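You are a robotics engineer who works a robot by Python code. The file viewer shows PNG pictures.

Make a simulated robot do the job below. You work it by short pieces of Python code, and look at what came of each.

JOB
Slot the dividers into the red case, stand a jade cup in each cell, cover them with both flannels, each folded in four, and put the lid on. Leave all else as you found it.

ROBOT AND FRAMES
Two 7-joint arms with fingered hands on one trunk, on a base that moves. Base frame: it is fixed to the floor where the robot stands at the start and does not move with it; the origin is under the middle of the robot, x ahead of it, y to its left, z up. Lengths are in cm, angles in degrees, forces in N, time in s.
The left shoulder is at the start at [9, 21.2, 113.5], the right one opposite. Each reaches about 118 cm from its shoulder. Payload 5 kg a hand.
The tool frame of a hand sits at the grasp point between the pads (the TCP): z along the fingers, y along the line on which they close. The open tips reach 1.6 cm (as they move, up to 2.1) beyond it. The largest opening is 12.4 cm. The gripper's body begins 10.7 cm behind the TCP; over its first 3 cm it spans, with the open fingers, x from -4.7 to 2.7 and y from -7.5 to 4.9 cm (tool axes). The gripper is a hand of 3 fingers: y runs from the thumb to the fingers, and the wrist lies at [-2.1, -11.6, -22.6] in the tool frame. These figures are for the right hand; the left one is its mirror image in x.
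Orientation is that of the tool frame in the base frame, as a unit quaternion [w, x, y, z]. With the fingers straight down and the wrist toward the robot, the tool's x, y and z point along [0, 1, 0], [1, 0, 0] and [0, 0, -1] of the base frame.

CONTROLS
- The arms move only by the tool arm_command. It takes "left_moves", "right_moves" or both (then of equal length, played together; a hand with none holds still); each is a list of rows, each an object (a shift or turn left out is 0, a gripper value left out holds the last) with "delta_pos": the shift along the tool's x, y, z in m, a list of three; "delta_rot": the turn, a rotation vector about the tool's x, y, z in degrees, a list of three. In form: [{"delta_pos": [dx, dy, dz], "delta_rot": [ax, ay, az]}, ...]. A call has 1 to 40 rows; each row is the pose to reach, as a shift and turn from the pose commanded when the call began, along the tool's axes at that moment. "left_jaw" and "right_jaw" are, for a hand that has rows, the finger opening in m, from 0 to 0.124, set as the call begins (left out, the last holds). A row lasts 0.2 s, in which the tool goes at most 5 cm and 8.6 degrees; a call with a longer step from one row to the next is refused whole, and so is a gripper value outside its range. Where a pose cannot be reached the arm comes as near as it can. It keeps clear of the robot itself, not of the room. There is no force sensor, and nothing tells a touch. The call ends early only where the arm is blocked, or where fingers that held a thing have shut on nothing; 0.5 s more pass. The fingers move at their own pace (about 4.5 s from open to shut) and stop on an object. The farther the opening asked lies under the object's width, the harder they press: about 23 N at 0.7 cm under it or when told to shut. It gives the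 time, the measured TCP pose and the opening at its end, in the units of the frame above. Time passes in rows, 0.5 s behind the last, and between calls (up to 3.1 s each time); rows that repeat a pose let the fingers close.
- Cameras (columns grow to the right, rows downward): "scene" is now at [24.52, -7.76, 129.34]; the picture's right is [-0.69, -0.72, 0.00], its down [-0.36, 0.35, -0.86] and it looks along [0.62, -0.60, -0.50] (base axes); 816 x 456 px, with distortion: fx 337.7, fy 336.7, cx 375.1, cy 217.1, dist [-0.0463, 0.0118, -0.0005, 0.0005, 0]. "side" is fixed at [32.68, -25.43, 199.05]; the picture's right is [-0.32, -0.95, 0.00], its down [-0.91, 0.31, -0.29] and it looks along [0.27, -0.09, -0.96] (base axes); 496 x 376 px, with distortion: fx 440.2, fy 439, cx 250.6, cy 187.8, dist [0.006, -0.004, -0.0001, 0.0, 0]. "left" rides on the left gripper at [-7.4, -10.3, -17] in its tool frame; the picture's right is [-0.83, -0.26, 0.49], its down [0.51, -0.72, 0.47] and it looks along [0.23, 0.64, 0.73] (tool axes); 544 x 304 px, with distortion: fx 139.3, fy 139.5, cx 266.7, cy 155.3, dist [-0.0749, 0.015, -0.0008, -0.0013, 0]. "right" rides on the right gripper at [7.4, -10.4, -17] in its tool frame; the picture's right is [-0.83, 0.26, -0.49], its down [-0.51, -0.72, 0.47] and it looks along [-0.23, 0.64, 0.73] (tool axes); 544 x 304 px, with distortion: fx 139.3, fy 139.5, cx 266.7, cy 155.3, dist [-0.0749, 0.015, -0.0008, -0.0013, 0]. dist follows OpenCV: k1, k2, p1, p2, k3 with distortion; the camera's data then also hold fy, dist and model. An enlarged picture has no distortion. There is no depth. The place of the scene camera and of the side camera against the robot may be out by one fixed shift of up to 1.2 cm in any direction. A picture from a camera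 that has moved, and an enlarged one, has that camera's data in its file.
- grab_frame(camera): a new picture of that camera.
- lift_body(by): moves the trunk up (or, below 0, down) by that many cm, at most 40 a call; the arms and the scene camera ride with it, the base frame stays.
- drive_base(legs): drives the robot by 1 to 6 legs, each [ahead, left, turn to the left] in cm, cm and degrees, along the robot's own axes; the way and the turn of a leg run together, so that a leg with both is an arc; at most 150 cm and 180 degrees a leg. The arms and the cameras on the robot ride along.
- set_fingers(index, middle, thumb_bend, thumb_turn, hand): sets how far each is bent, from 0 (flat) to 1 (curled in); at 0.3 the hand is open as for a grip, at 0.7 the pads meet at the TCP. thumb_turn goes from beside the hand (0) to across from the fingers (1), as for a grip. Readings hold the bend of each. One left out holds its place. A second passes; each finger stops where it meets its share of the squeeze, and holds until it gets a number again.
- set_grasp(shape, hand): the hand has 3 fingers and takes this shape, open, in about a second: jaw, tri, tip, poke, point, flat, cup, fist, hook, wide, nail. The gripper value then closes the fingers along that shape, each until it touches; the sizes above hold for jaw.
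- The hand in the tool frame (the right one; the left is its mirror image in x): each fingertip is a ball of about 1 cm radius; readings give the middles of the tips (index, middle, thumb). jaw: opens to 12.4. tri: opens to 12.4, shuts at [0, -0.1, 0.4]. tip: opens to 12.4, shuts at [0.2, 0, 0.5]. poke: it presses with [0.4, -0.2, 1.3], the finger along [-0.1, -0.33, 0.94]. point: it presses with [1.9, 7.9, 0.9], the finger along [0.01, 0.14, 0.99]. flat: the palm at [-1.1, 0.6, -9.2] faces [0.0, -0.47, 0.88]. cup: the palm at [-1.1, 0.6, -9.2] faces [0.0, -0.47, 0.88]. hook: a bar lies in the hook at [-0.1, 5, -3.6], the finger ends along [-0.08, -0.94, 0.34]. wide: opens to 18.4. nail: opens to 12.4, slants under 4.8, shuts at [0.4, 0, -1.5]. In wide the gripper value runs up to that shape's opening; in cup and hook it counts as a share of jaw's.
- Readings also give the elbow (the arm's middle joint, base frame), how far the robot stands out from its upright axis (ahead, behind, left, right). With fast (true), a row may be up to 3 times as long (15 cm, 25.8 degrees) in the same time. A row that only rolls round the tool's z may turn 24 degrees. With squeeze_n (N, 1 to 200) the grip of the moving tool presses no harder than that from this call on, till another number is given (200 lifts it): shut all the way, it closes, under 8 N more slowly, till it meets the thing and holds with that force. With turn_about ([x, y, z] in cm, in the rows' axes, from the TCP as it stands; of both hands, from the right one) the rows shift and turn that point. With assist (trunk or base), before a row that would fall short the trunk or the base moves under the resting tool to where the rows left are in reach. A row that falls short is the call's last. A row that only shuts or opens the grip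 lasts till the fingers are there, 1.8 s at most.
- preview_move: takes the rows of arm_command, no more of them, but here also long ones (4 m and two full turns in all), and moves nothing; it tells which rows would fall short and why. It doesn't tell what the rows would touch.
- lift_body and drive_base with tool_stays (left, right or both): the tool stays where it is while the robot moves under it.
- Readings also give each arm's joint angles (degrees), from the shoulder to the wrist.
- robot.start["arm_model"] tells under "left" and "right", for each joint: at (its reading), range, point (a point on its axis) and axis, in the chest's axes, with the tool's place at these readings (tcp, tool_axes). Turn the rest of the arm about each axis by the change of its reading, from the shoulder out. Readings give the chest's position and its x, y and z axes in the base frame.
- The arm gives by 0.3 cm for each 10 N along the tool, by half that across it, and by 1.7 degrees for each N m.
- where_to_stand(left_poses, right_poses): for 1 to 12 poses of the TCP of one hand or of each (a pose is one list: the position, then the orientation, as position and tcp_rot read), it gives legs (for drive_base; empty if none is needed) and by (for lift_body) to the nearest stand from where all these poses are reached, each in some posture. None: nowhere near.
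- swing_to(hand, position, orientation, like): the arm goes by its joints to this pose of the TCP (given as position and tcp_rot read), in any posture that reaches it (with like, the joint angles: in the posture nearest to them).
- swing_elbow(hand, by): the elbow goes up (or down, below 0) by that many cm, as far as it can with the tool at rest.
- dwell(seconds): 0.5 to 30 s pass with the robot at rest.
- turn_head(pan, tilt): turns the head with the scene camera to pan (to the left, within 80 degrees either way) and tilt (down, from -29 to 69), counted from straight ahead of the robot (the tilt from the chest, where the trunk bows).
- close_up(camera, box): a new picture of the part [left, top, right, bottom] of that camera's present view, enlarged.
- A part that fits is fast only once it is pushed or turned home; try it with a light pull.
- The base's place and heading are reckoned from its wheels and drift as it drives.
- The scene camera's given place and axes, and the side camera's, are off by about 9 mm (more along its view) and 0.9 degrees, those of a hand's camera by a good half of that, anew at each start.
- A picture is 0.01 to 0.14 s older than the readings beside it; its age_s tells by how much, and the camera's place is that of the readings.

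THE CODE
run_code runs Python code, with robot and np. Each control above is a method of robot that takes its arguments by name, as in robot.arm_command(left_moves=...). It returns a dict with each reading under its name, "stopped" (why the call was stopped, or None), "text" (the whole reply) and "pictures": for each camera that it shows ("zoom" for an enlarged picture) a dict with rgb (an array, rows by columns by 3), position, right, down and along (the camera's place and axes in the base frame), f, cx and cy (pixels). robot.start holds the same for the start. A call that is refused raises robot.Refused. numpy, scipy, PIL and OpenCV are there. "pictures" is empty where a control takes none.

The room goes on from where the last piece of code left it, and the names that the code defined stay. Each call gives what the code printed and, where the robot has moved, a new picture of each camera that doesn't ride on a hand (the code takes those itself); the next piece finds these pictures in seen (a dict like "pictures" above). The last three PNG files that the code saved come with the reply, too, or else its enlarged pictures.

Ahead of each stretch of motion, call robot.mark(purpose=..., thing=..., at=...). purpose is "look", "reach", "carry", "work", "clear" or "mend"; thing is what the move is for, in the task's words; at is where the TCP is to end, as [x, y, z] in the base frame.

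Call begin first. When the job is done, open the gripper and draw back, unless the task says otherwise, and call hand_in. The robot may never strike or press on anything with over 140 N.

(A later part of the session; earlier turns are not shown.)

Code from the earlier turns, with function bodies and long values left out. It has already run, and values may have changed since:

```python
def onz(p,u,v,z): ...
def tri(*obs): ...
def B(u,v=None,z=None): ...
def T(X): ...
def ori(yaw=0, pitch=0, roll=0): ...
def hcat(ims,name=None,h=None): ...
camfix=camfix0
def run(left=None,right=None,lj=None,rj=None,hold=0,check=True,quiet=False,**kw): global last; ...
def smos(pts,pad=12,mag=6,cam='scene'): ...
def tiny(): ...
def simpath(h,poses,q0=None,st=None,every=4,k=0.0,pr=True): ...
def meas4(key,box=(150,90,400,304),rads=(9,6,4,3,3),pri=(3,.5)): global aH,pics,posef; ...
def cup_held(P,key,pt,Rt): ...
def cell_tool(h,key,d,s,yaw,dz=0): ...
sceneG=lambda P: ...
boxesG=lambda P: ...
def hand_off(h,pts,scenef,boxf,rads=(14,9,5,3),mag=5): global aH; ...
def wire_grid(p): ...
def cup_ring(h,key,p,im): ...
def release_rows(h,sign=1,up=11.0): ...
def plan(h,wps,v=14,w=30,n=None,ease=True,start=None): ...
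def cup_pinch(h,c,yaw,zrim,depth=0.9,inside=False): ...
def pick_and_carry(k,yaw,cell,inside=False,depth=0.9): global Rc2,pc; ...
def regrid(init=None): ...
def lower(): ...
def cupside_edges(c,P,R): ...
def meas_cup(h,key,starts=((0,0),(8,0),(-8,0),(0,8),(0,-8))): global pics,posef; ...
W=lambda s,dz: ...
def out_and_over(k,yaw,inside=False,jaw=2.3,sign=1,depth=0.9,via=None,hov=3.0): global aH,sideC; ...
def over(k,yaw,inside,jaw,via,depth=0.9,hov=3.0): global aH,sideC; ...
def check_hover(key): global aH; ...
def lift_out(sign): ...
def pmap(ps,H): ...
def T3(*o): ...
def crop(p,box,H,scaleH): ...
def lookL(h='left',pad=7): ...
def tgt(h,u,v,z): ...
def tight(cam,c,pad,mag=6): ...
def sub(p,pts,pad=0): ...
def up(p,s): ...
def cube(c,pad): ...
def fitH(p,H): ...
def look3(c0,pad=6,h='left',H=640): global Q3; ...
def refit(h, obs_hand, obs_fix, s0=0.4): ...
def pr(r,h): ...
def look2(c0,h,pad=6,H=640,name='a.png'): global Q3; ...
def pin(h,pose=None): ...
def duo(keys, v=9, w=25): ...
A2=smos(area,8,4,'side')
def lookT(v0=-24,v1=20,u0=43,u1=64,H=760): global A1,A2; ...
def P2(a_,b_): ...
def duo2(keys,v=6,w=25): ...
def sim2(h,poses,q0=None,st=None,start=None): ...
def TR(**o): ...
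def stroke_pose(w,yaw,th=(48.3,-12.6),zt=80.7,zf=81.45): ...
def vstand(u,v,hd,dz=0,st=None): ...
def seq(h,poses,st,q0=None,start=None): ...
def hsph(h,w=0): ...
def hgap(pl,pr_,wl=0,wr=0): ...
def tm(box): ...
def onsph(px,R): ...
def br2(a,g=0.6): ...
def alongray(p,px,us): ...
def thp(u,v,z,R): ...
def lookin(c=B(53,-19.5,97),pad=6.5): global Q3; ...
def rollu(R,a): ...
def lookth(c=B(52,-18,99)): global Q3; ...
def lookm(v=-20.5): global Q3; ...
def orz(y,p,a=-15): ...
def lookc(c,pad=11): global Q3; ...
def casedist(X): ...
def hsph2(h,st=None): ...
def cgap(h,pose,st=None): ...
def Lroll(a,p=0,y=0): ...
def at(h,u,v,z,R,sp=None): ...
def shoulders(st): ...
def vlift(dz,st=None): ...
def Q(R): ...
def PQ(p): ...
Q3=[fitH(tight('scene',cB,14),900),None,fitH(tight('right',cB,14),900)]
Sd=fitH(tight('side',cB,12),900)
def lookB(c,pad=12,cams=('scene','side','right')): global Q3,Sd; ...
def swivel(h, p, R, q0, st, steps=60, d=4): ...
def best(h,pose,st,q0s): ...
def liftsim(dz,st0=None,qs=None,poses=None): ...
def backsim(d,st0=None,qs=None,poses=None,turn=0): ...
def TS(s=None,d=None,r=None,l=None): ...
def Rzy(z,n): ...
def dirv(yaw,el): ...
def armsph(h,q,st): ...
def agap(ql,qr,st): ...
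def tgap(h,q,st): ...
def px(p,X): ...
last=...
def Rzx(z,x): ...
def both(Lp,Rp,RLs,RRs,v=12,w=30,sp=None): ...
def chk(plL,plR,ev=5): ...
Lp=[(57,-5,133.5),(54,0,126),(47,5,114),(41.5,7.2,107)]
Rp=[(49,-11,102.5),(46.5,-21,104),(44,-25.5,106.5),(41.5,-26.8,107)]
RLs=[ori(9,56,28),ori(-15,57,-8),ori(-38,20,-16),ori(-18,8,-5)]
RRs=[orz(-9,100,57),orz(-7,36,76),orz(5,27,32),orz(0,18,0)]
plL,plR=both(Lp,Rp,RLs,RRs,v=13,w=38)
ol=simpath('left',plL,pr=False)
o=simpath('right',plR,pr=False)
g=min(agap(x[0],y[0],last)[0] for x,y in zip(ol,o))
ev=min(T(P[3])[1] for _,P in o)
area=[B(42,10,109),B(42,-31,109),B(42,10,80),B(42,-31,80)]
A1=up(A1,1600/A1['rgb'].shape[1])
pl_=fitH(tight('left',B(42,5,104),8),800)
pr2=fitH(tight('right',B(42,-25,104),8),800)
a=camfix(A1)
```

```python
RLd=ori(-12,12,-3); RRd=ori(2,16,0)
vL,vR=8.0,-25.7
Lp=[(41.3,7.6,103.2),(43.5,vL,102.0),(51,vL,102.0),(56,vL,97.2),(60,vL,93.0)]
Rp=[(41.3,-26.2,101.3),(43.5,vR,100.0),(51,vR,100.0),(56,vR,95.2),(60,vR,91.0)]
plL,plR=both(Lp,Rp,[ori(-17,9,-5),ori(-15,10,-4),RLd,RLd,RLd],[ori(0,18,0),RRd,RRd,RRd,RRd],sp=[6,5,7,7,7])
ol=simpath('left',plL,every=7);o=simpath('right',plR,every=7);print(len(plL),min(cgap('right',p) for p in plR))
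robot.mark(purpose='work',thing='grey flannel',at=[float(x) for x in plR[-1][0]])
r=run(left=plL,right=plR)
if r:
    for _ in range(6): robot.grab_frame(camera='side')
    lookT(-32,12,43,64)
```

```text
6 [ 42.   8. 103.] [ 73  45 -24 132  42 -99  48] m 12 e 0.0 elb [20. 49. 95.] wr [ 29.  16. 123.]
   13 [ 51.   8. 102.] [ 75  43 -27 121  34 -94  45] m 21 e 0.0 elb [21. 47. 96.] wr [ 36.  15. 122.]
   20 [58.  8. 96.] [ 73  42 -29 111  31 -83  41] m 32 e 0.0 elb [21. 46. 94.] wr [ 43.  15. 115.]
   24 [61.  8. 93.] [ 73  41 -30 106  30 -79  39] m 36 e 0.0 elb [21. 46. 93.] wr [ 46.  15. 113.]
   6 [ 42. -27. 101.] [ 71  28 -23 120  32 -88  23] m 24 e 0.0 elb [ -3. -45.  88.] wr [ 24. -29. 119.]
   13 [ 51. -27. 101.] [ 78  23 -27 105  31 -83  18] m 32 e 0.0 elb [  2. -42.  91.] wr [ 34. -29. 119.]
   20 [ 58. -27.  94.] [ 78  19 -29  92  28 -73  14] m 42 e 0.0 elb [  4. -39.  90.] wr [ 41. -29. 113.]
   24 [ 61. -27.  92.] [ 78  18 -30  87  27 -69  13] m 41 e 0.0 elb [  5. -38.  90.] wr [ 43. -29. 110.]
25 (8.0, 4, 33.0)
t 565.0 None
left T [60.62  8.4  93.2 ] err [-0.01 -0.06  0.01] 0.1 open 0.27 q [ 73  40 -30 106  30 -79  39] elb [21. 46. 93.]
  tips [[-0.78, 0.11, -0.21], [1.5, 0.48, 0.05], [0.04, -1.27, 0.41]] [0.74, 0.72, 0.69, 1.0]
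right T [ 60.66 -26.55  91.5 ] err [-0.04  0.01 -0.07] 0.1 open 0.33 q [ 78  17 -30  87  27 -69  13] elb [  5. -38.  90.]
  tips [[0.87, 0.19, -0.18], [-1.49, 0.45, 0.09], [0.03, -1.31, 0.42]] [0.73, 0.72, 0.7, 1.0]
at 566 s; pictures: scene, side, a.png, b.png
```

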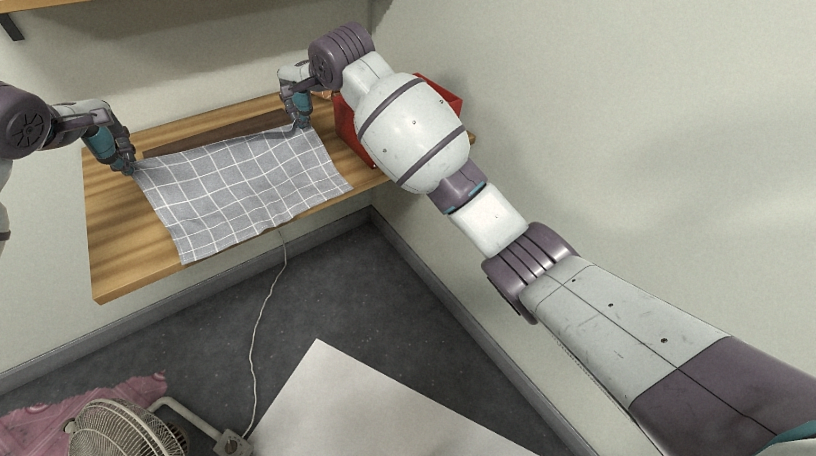

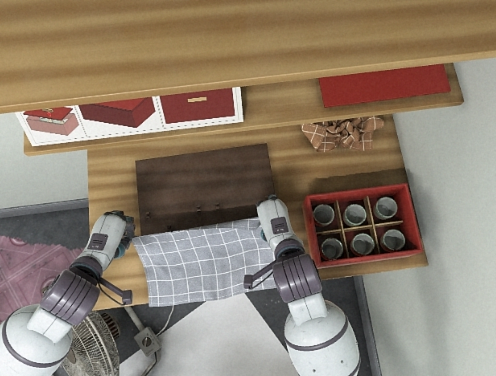

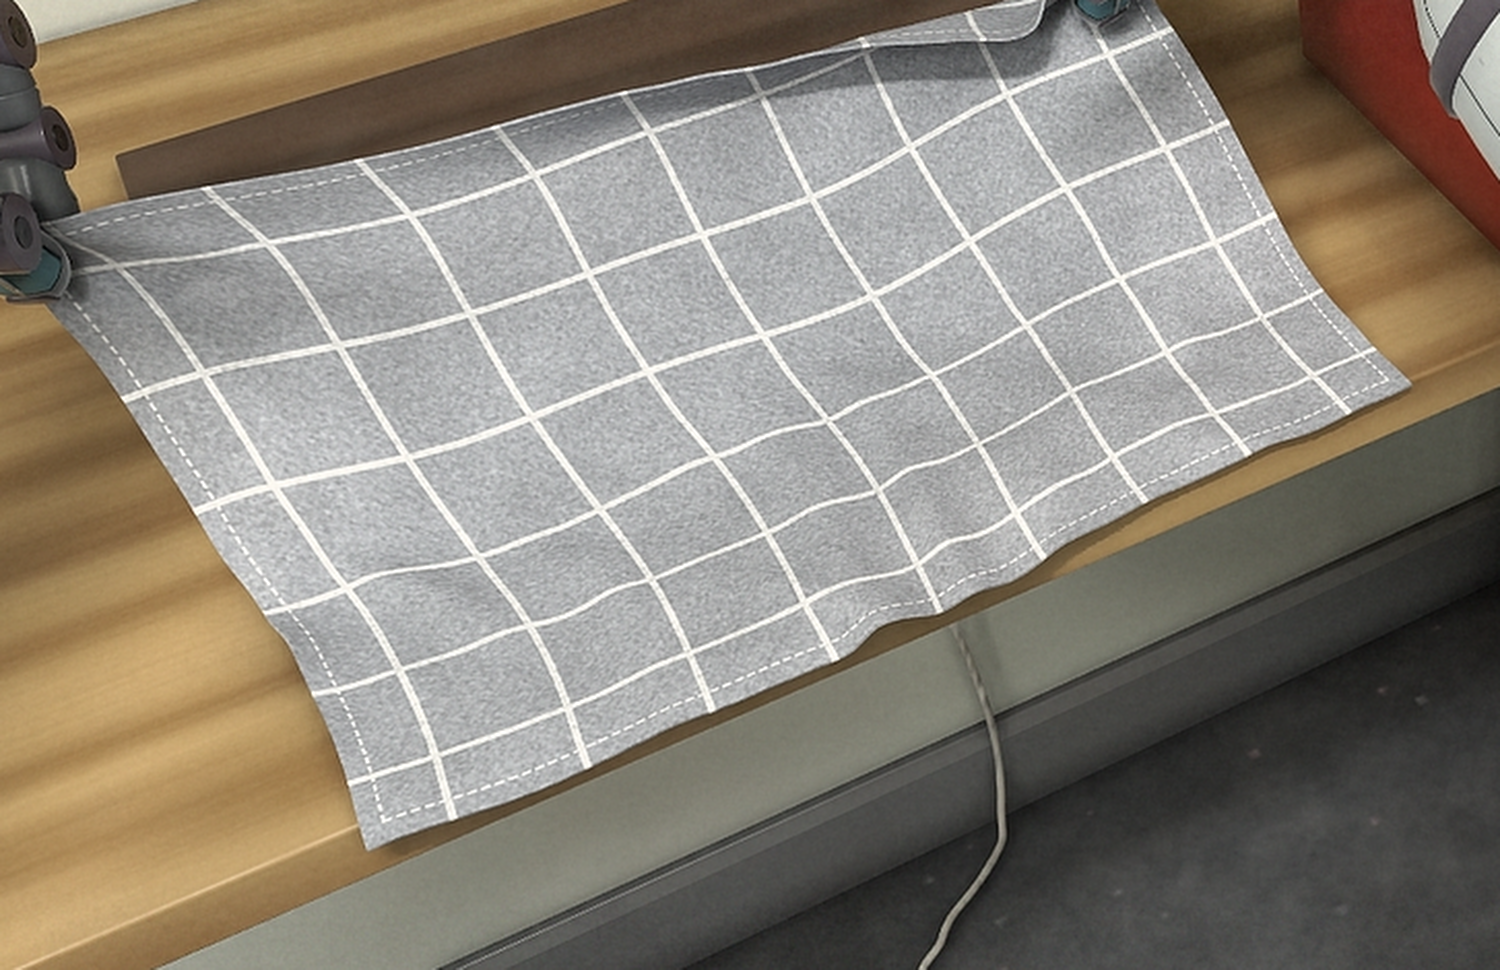

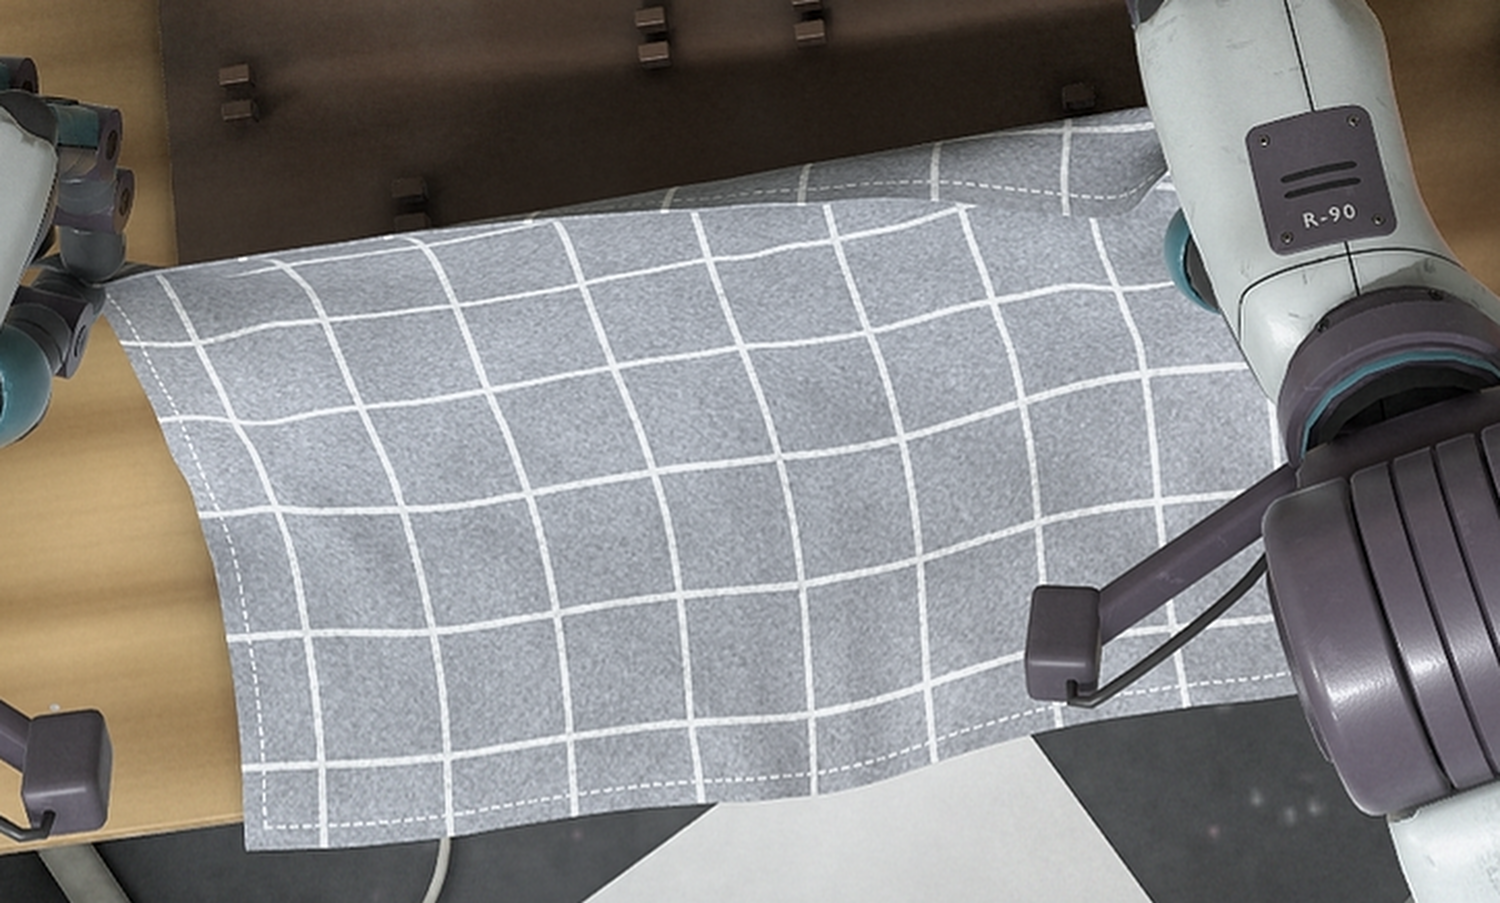

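```python
for nm,a_,b_ in [('BL',(368,850),(245,851)),('b3',(710,712),(575,815)),('b5',(940,610),(813,793)),('b8',(1248,453),(1186,706)),('x16',(436,757),(321,766)),('x15',(400,668),(308,633)),('x14',(346,588),(278,511)),('x13',(273,486),(237,421)),('x12',(204,372),(198,344)),('x53',(764,335),(743,349)),('x54',(829,419),(780,458)),('x55',(879,492),(802,584)),('x83',(1066,189),(1120,289)),('x84',(1120,276),(1145,373)),('x85',(1168,352),(1158,499))]:
    X,e=tri((camfix(A1),*a_),(camfix(A2),*b_)); print(nm,T(X).round(1),e)
print('BR',T(onz(camfix(A1),1411,384,80.6)).round(1))
```

```text
BL [43.   7.2 80.6] [0.11, 0.11]
b3 [42.8 -3.2 80.5] [0.03, 0.03]
b5 [ 42.5 -10.8  81. ] [0.1, 0.1]
b8 [ 43.6 -22.9  80.9] [0.09, 0.09]
x16 [45.3  4.6 80.9] [0.09, 0.09]
x15 [49.5  4.7 81. ] [0.1, 0.1]
x14 [53.4  5.3 81.6] [0.08, 0.08]
x13 [56.   5.8 84.4] [0.06, 0.06]
x12 [58.  6. 88.] [0.13, 0.13]
x53 [ 56.5 -10.2  83. ] [0.1, 0.1]
x54 [ 53.1 -10.9  81.2] [0.11, 0.11]
x55 [ 49.  -11.2  80.7] [0.1, 0.1]
x83 [ 56.6 -22.4  84.5] [0.06, 0.06]
x84 [ 54.2 -23.   81.6] [0.11, 0.11]
x85 [ 50.2 -22.9  80.7] [0.13, 0.13]
BR [ 43.8 -29.9  80.6]
at 566 s; pictures: none, as the robot has not moved
```

```python
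Lp=[(62.5,6.8,93.0),(64.8,6.4,93.0)]
Rp=[(62.2,-26.9,91.0),(64.2,-27.4,91.0)]
plL,plR=both(Lp,Rp,[RLd,RLd],[RRd,RRd],v=5)
print(min(cgap('right',p) for p in plR))
r=run(left=plL,right=plR)
if r: lookT(-32,12,43,64)
```

```text
(6.3, 4, 31.3)
t 567.7 None
left T [65.39  6.81 93.08] err [-0.04 -0.05 -0.11] 0.2 open 0.27 q [ 77  37 -31  98  29 -77  36] elb [23. 42. 94.]
  tips [[-0.78, 0.11, -0.21], [1.5, 0.48, 0.05], [0.04, -1.27, 0.41]] [0.74, 0.72, 0.69, 1.0]
right T [ 64.85 -28.31  91.5 ] err [-0.04 -0.04 -0.07] 0.2 open 0.33 q [ 82  15 -30  78  29 -65   9] elb [  7. -37.  92.]
  tips [[0.87, 0.19, -0.18], [-1.49, 0.45, 0.09], [0.03, -1.31, 0.42]] [0.73, 0.72, 0.7, 1.0]
at 568 s; pictures: scene, side, a.png, b.png
```

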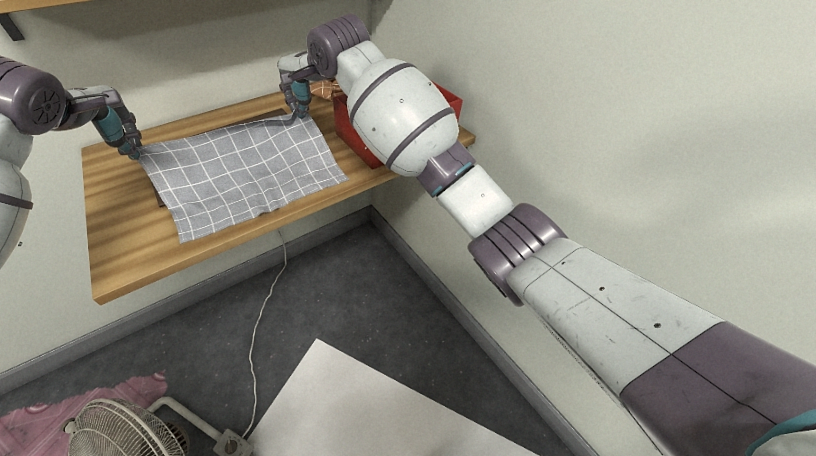

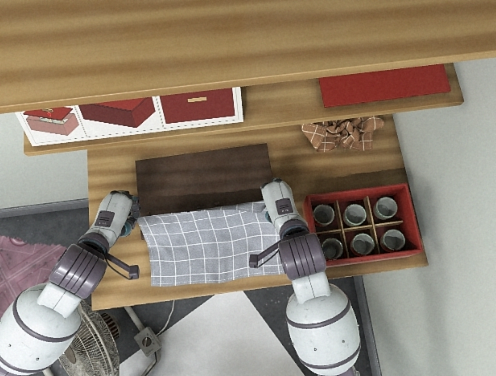

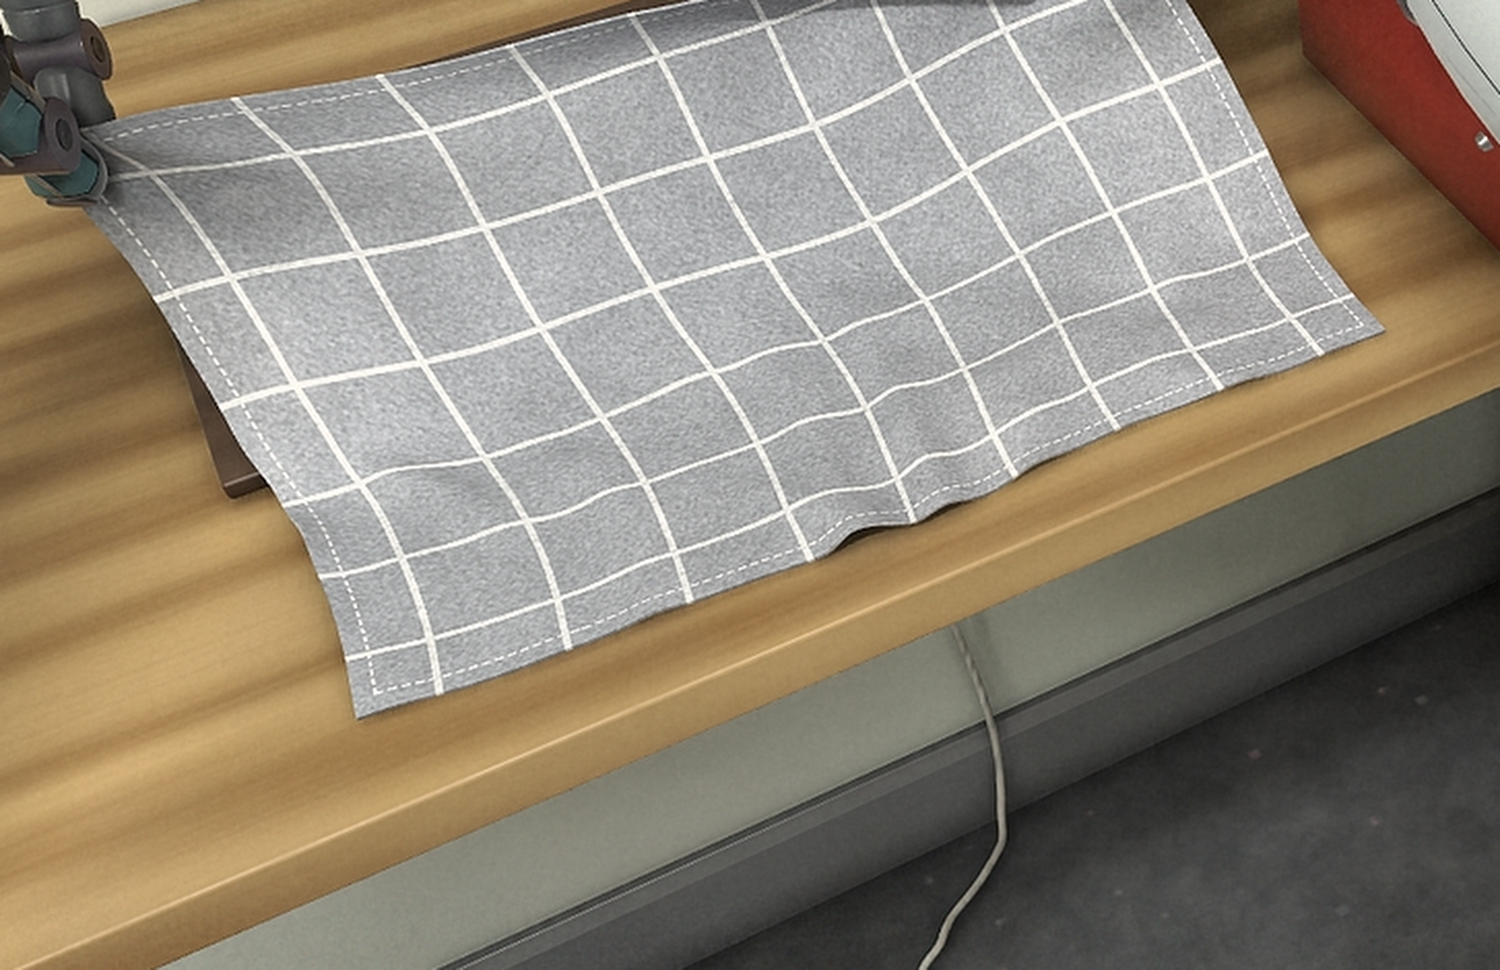

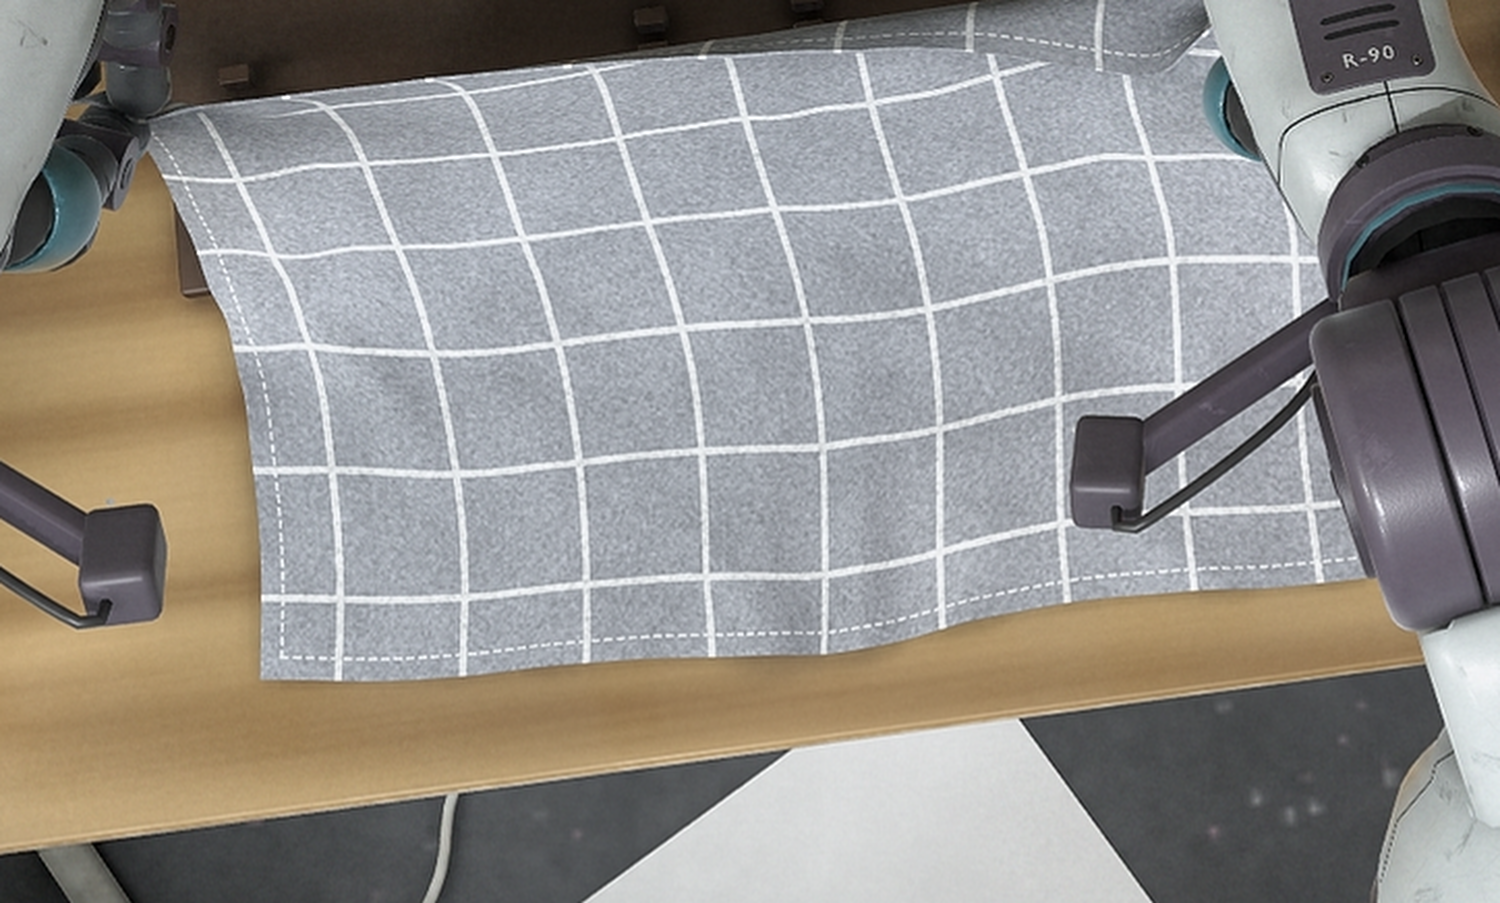

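```python
for nm,a_,b_ in [('BL',(357,717),(261,679)),('b2',(568,648),(462,675)),('b3',(690,602),(586,662)),('b5',(913,522),(824,653)),('b7',(1117,429),(1067,602)),('b8',(1222,389),(1193,589)),('b9',(1321,353),(1319,581)),('x16',(431,638),(340,599)),('x15',(403,557),(333,469)),('x14',(361,484),(312,348)),('x13',(296,385),(273,255)),('x12',(231,275),(240,180)),('x54',(824,341),(807,321)),('x94',(1211,180),(1295,259))]:
    print(nm,P2(a_,b_))
print('BR',T(onz(camfix(A1),1385,331,80.7)).round(1))
pl_=fitH(tight('left',B(*pin('left')),4),700);pr2=fitH(tight('right',B(*pin('right')),4.5),700)
ps1=fitH(tight('scene',B(*pin('left')),4),700);ps2=fitH(tight('scene',B(*pin('right')),4.5),700)
hcat([br2(pl_['rgb'],.8),br2(ps1['rgb'],.8)],'a.png');hcat([br2(pr2['rgb'],.8),br2(ps2['rgb'],.8)],'b.png');print(pl_['rgb'].shape,pr2['rgb'].shape)
```

```text
BL (array([48.27,  6.26, 80.92]), 0.1)
b2 (array([47.56, -0.09, 80.9 ]), 0.09)
b3 (array([47.46, -4.04, 80.82]), 0.08)
b5 (array([ 46.75, -11.61,  81.  ]), 0.07)
b7 (array([ 47.34, -19.54,  80.83]), 0.08)
b8 (array([ 47.21, -23.67,  80.82]), 0.13)
b9 (array([ 46.94, -27.71,  80.85]), 0.11)
x16 (array([50.45,  3.57, 80.88]), 0.12)
x15 (array([54.62,  3.48, 80.95]), 0.12)
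x14 (array([58.57,  3.83, 81.31]), 0.09)
x13 (array([61.22,  4.3 , 84.15]), 0.13)
x12 (array([62.96,  4.45, 87.86]), 0.12)
x54 (array([ 57.41, -12.28,  81.08]), 0.11)
x94 (array([ 57.18, -28.42,  82.1 ]), 0.18)
BR [ 46.8 -30.6  80.7]
(700, 712, 3) (700, 731, 3)
at 568 s; pictures: a.png, b.png
```

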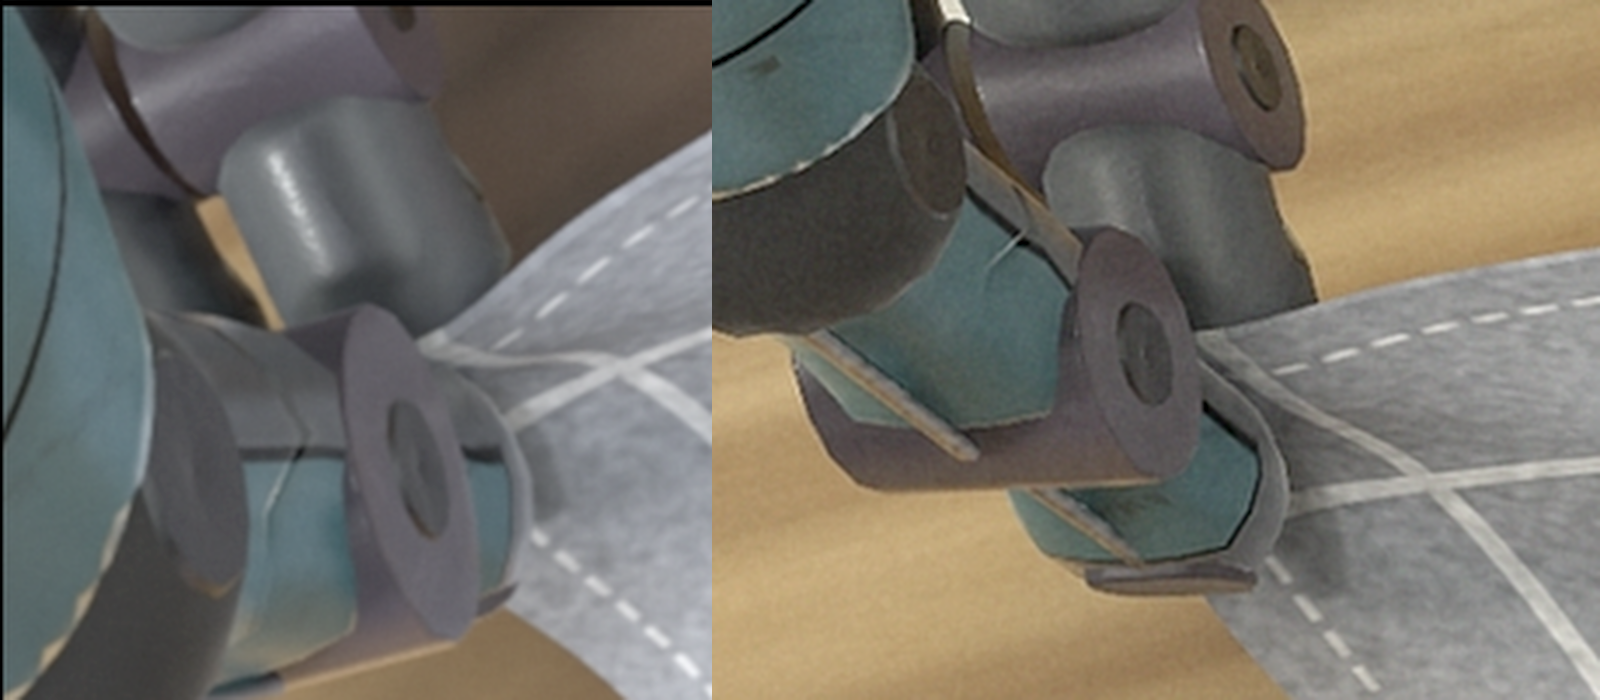

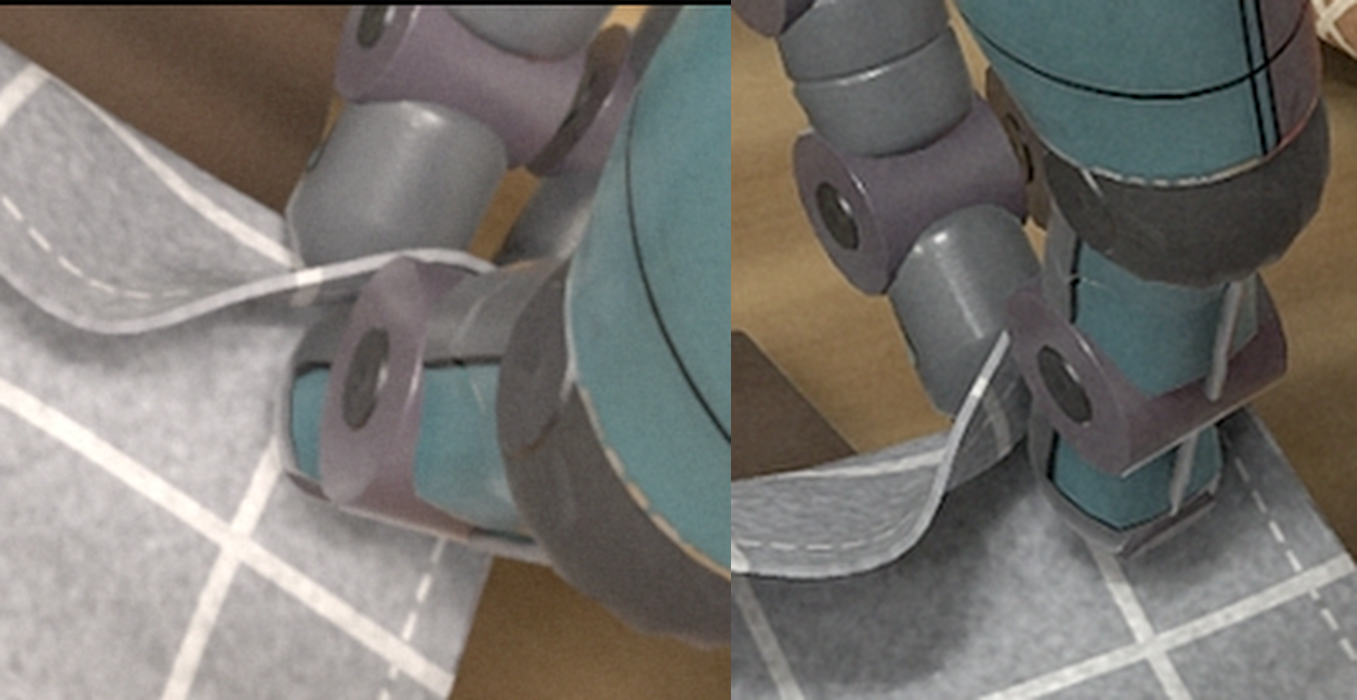

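```python
Lp=[(60.8,6.0,92.0),(55.7,5.6,90.4),(51.9,5.4,87.3),(50.1,5.3,84.3)]
Rp=[(60.2,-27.8,90.2),(55.4,-28.2,89.0),(51.9,-28.4,86.4),(50.3,-28.45,84.1)]
plL,plR=both(Lp,Rp,[RLd]*4,[RRd]*4,sp=[7,7,7,5])
print(len(plL),min(cgap('right',p) for p in plR))
r=run(left=plL,right=plR)
if r:
    lookT(-33,10,43,64)
    pl_=fitH(tight('left',B(52,4,82),7),700);pr2=fitH(tight('right',B(51,-27,82),7),700)
    hcat([br2(pl_['rgb'],.8),br2(pr2['rgb'],.8)],'c.png');print(pl_['rgb'].shape,pr2['rgb'].shape)
```

```text
17 (4.7, 14, 30.2)
t 572.0 None
left T [50.68  5.68 84.48] err [-0.05 -0.08 -0.01] 0.1 open 0.27 q [ 60  41 -33 118  20 -79  48] elb [15. 48. 88.]
  tips [[-0.78, 0.11, -0.21], [1.5, 0.48, 0.05], [0.04, -1.27, 0.41]] [0.74, 0.72, 0.69, 1.0]
right T [ 51.   -29.32  84.67] err [ 0.01 -0.01 -0.  ] 0.1 open 0.33 q [ 65  25 -27 101  28 -67  14] elb [ -5. -42.  84.]
  tips [[0.87, 0.19, -0.18], [-1.49, 0.45, 0.09], [0.03, -1.31, 0.42]] [0.73, 0.72, 0.7, 1.0]
(700, 719, 3) (700, 736, 3)
at 572 s; pictures: scene, side, a.png, b.png, c.png
```

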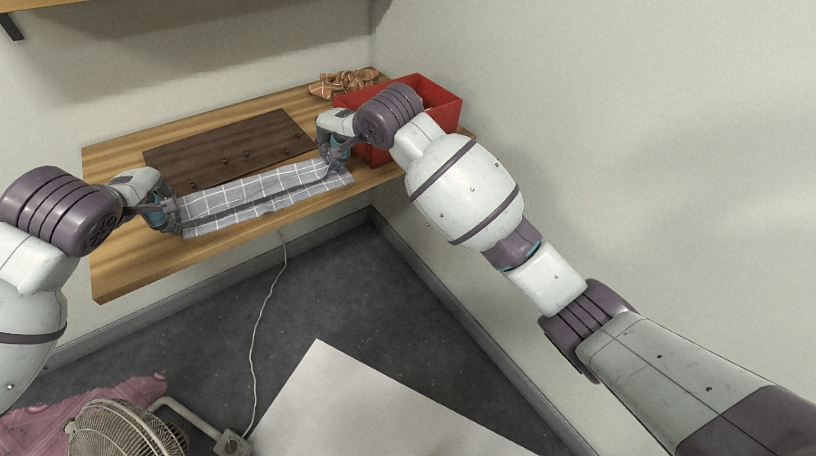

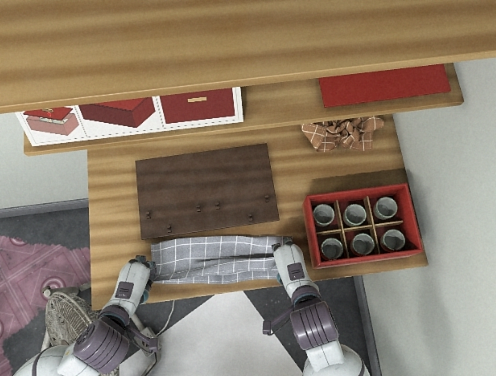

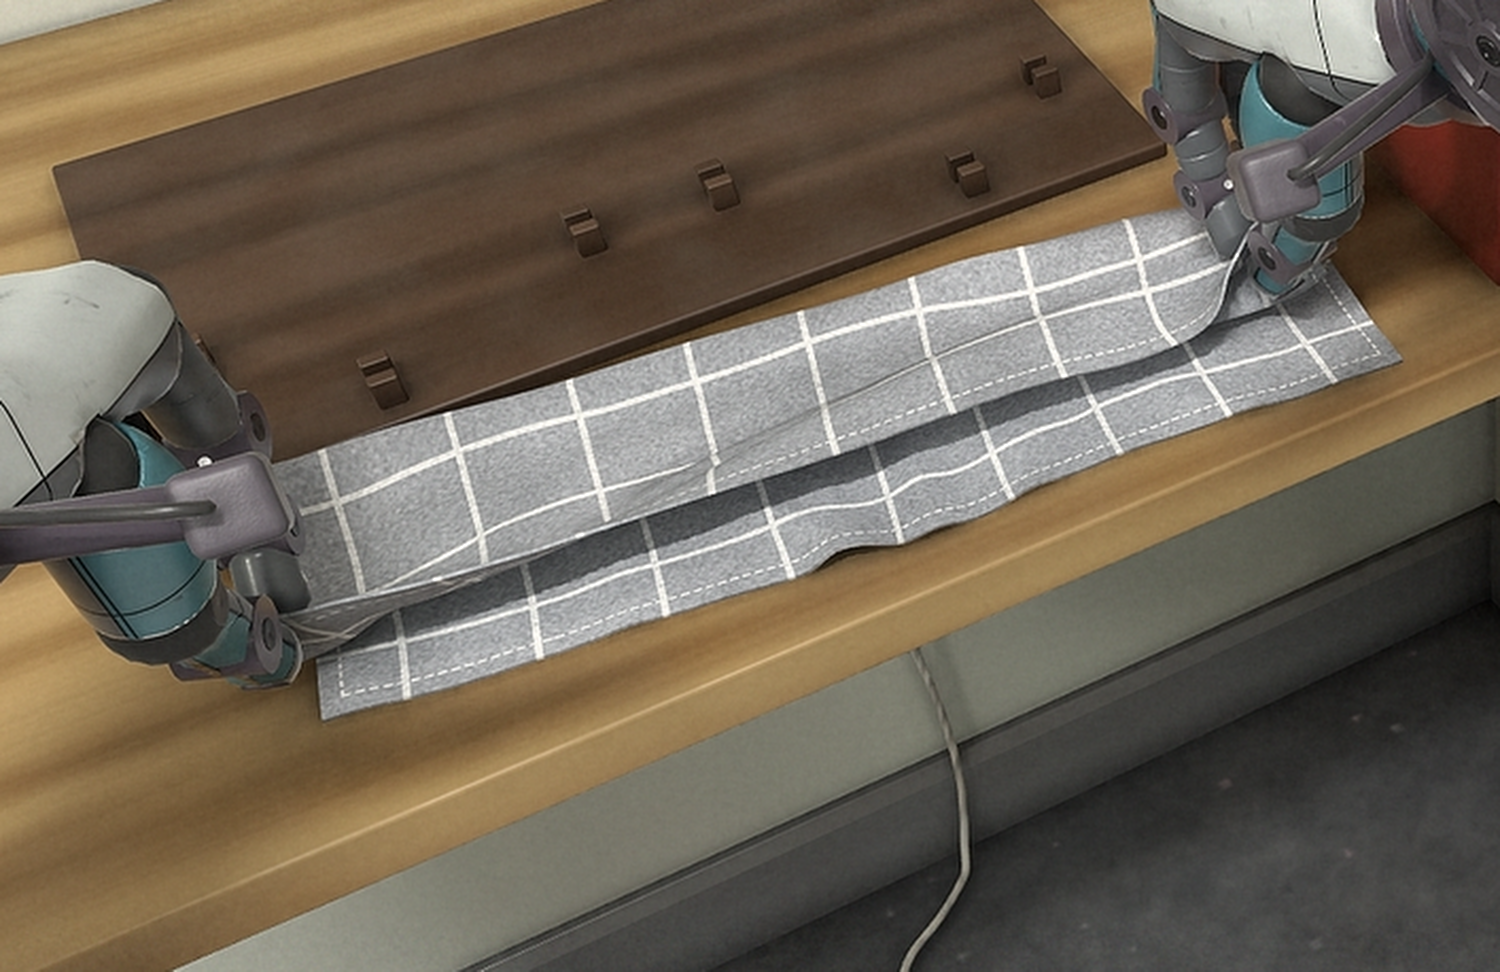

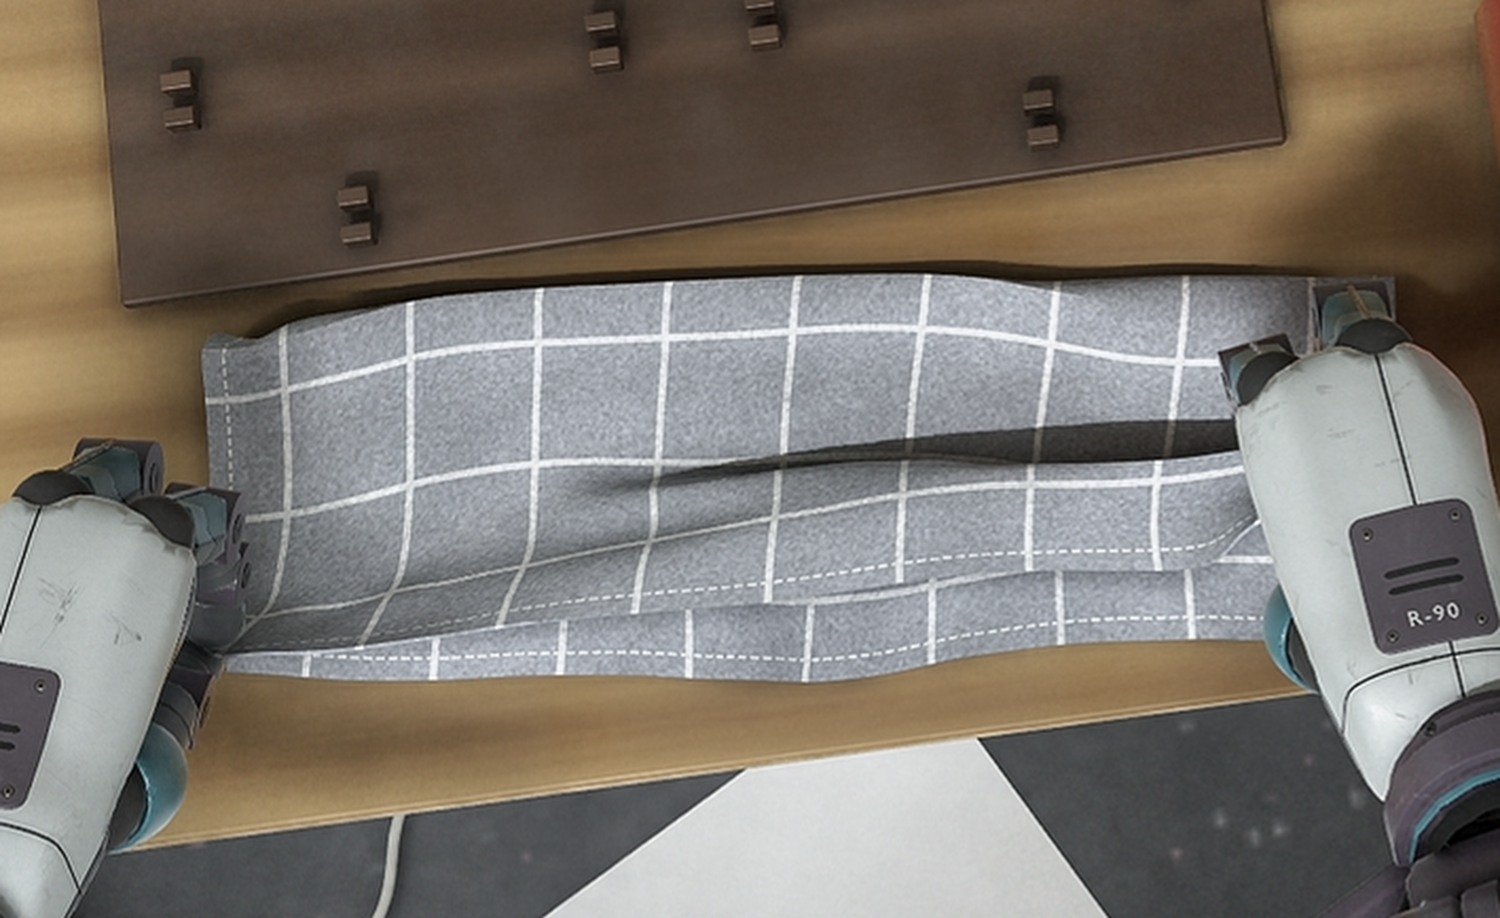

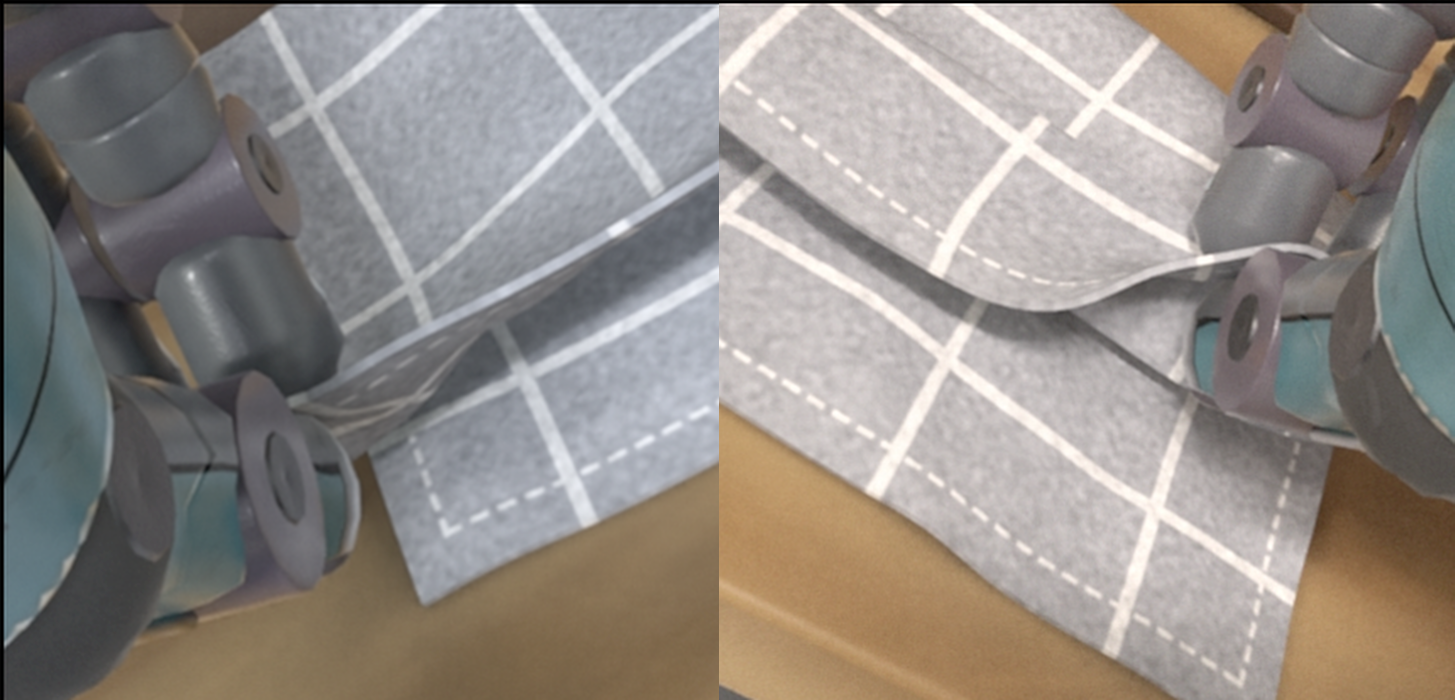

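```python
for nm,a_,b_ in [('BL',(322,720),(228,672)),('b2',(540,658),(433,680)),('b5',(902,543),(807,681)),('b8',(1228,414),(1191,638)),
 ('t2 edge',(467,578),(363,645)),('t3 edge',(607,521),(501,625)),('t4 edge',(712,493),(636,611)),('t5 edge',(835,453),(768,601)),('t6 edge',(952,412),(899,582)),('t7 edge',(1062,376),(1029,570)),('t8 edge',(1175,344),(1157,570)),
 ('x61',(930,358),(903,492)),('x81',(1148,292),(1157,483)),('x13',(336,502),(286,389)),('x23',(456,449),(410,358)),('x33',(578,412),(538,343)),('x53',(808,340),(792,331)),('x73',(1031,292),(1052,345)),('x83',(1139,258),(1180,362)),('x22',(479,536),(409,484)),('x32',(601,490),(535,463))]:
    print(nm,P2(a_,b_))
print('BR',T(onz(camfix(A1),1402,363,80.7)).round(1))
for x,y in [(210,340),(410,300),(668,281),(927,273),(1186,277)]: print('fold',T(onz(camfix(A2),x,y,81.6)).round(1))
```

```text
BL (array([48.96,  5.48, 80.88]), 0.08)
b2 (array([47.88, -0.87, 80.85]), 0.09)
b5 (array([ 46.33, -12.46,  80.93]), 0.07)
b8 (array([ 46.08, -24.6 ,  80.89]), 0.09)
t2 edge (array([48.87,  0.3 , 84.29]), 0.45)
t3 edge (array([48.89, -3.98, 84.39]), 0.5)
t4 edge (array([48.9 , -7.63, 83.76]), 0.08)
t5 edge (array([ 48.69, -11.67,  83.61]), 0.07)
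t6 edge (array([ 48.76, -15.75,  83.35]), 0.09)
t7 edge (array([ 48.64, -19.75,  83.14]), 0.06)
t8 edge (array([ 48.1 , -23.76,  83.09]), 0.13)
x61 (array([ 51.47, -16.17,  83.58]), 0.05)
x81 (array([ 50.72, -24.09,  83.49]), 0.11)
x13 (array([57.42,  2.84, 81.87]), 0.09)
x23 (array([57.89, -1.15, 81.86]), 0.11)
x33 (array([57.9 , -5.2 , 81.54]), 0.12)
x53 (array([ 57.23, -13.31,  81.56]), 0.14)
x73 (array([ 55.78, -21.45,  81.18]), 0.08)
x83 (array([ 54.6 , -25.43,  81.86]), 0.11)
x22 (array([54.02, -0.69, 81.2 ]), 0.1)
x32 (array([54.18, -4.72, 81.05]), 0.13)
BR [ 45.2 -31.4  80.7]
fold [59.3  5.3 81.6]
fold [59.8 -1.2 81.6]
fold [59.4 -9.4 81.6]
fold [ 58.6 -17.7  81.6]
fold [ 57.4 -25.9  81.6]
at 572 s; pictures: none, as the robot has not moved
```

```python
Lp=[(49.1,4.8,83.6),(48.6,4.5,82.65)]
Rp=[(48.7,-29.0,83.5),(47.8,-29.25,82.65)]
plL,plR=both(Lp,Rp,[RLd]*2,[RRd]*2,v=3.5)
print(len(plL),min(cgap('right',p) for p in plR))
r=run(left=plL,right=plR)
if r:
    lookT(-33,10,43,64)
    pl_=fitH(tight('left',B(50,3,82),7),700);pr2=fitH(tight('right',B(49,-28,82),7),700)
    hcat([br2(pl_['rgb'],.8),br2(pr2['rgb'],.8)],'c.png');print(pl_['rgb'].shape,pr2['rgb'].shape)
```

```text
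7 (3.4, 14, 29.4)
t 573.6 None
left T [49.2   4.83 82.8 ] err [-0.03 -0.13 -0.04] 0.1 open 0.27 q [ 59  40 -33 119  18 -79  49] elb [14. 48. 87.]
  tips [[-0.78, 0.11, -0.21], [1.5, 0.48, 0.05], [0.04, -1.27, 0.41]] [0.74, 0.72, 0.69, 1.0]
right T [ 48.51 -30.04  83.24] err [0.01 0.07 0.02] 0.1 open 0.33 q [ 62  28 -26 104  28 -66  15] elb [ -8. -43.  84.]
  tips [[0.87, 0.19, -0.18], [-1.49, 0.45, 0.09], [0.03, -1.31, 0.42]] [0.73, 0.72, 0.7, 1.0]
(700, 714, 3) (700, 728, 3)
at 574 s; pictures: scene, side, a.png, b.png, c.png
```

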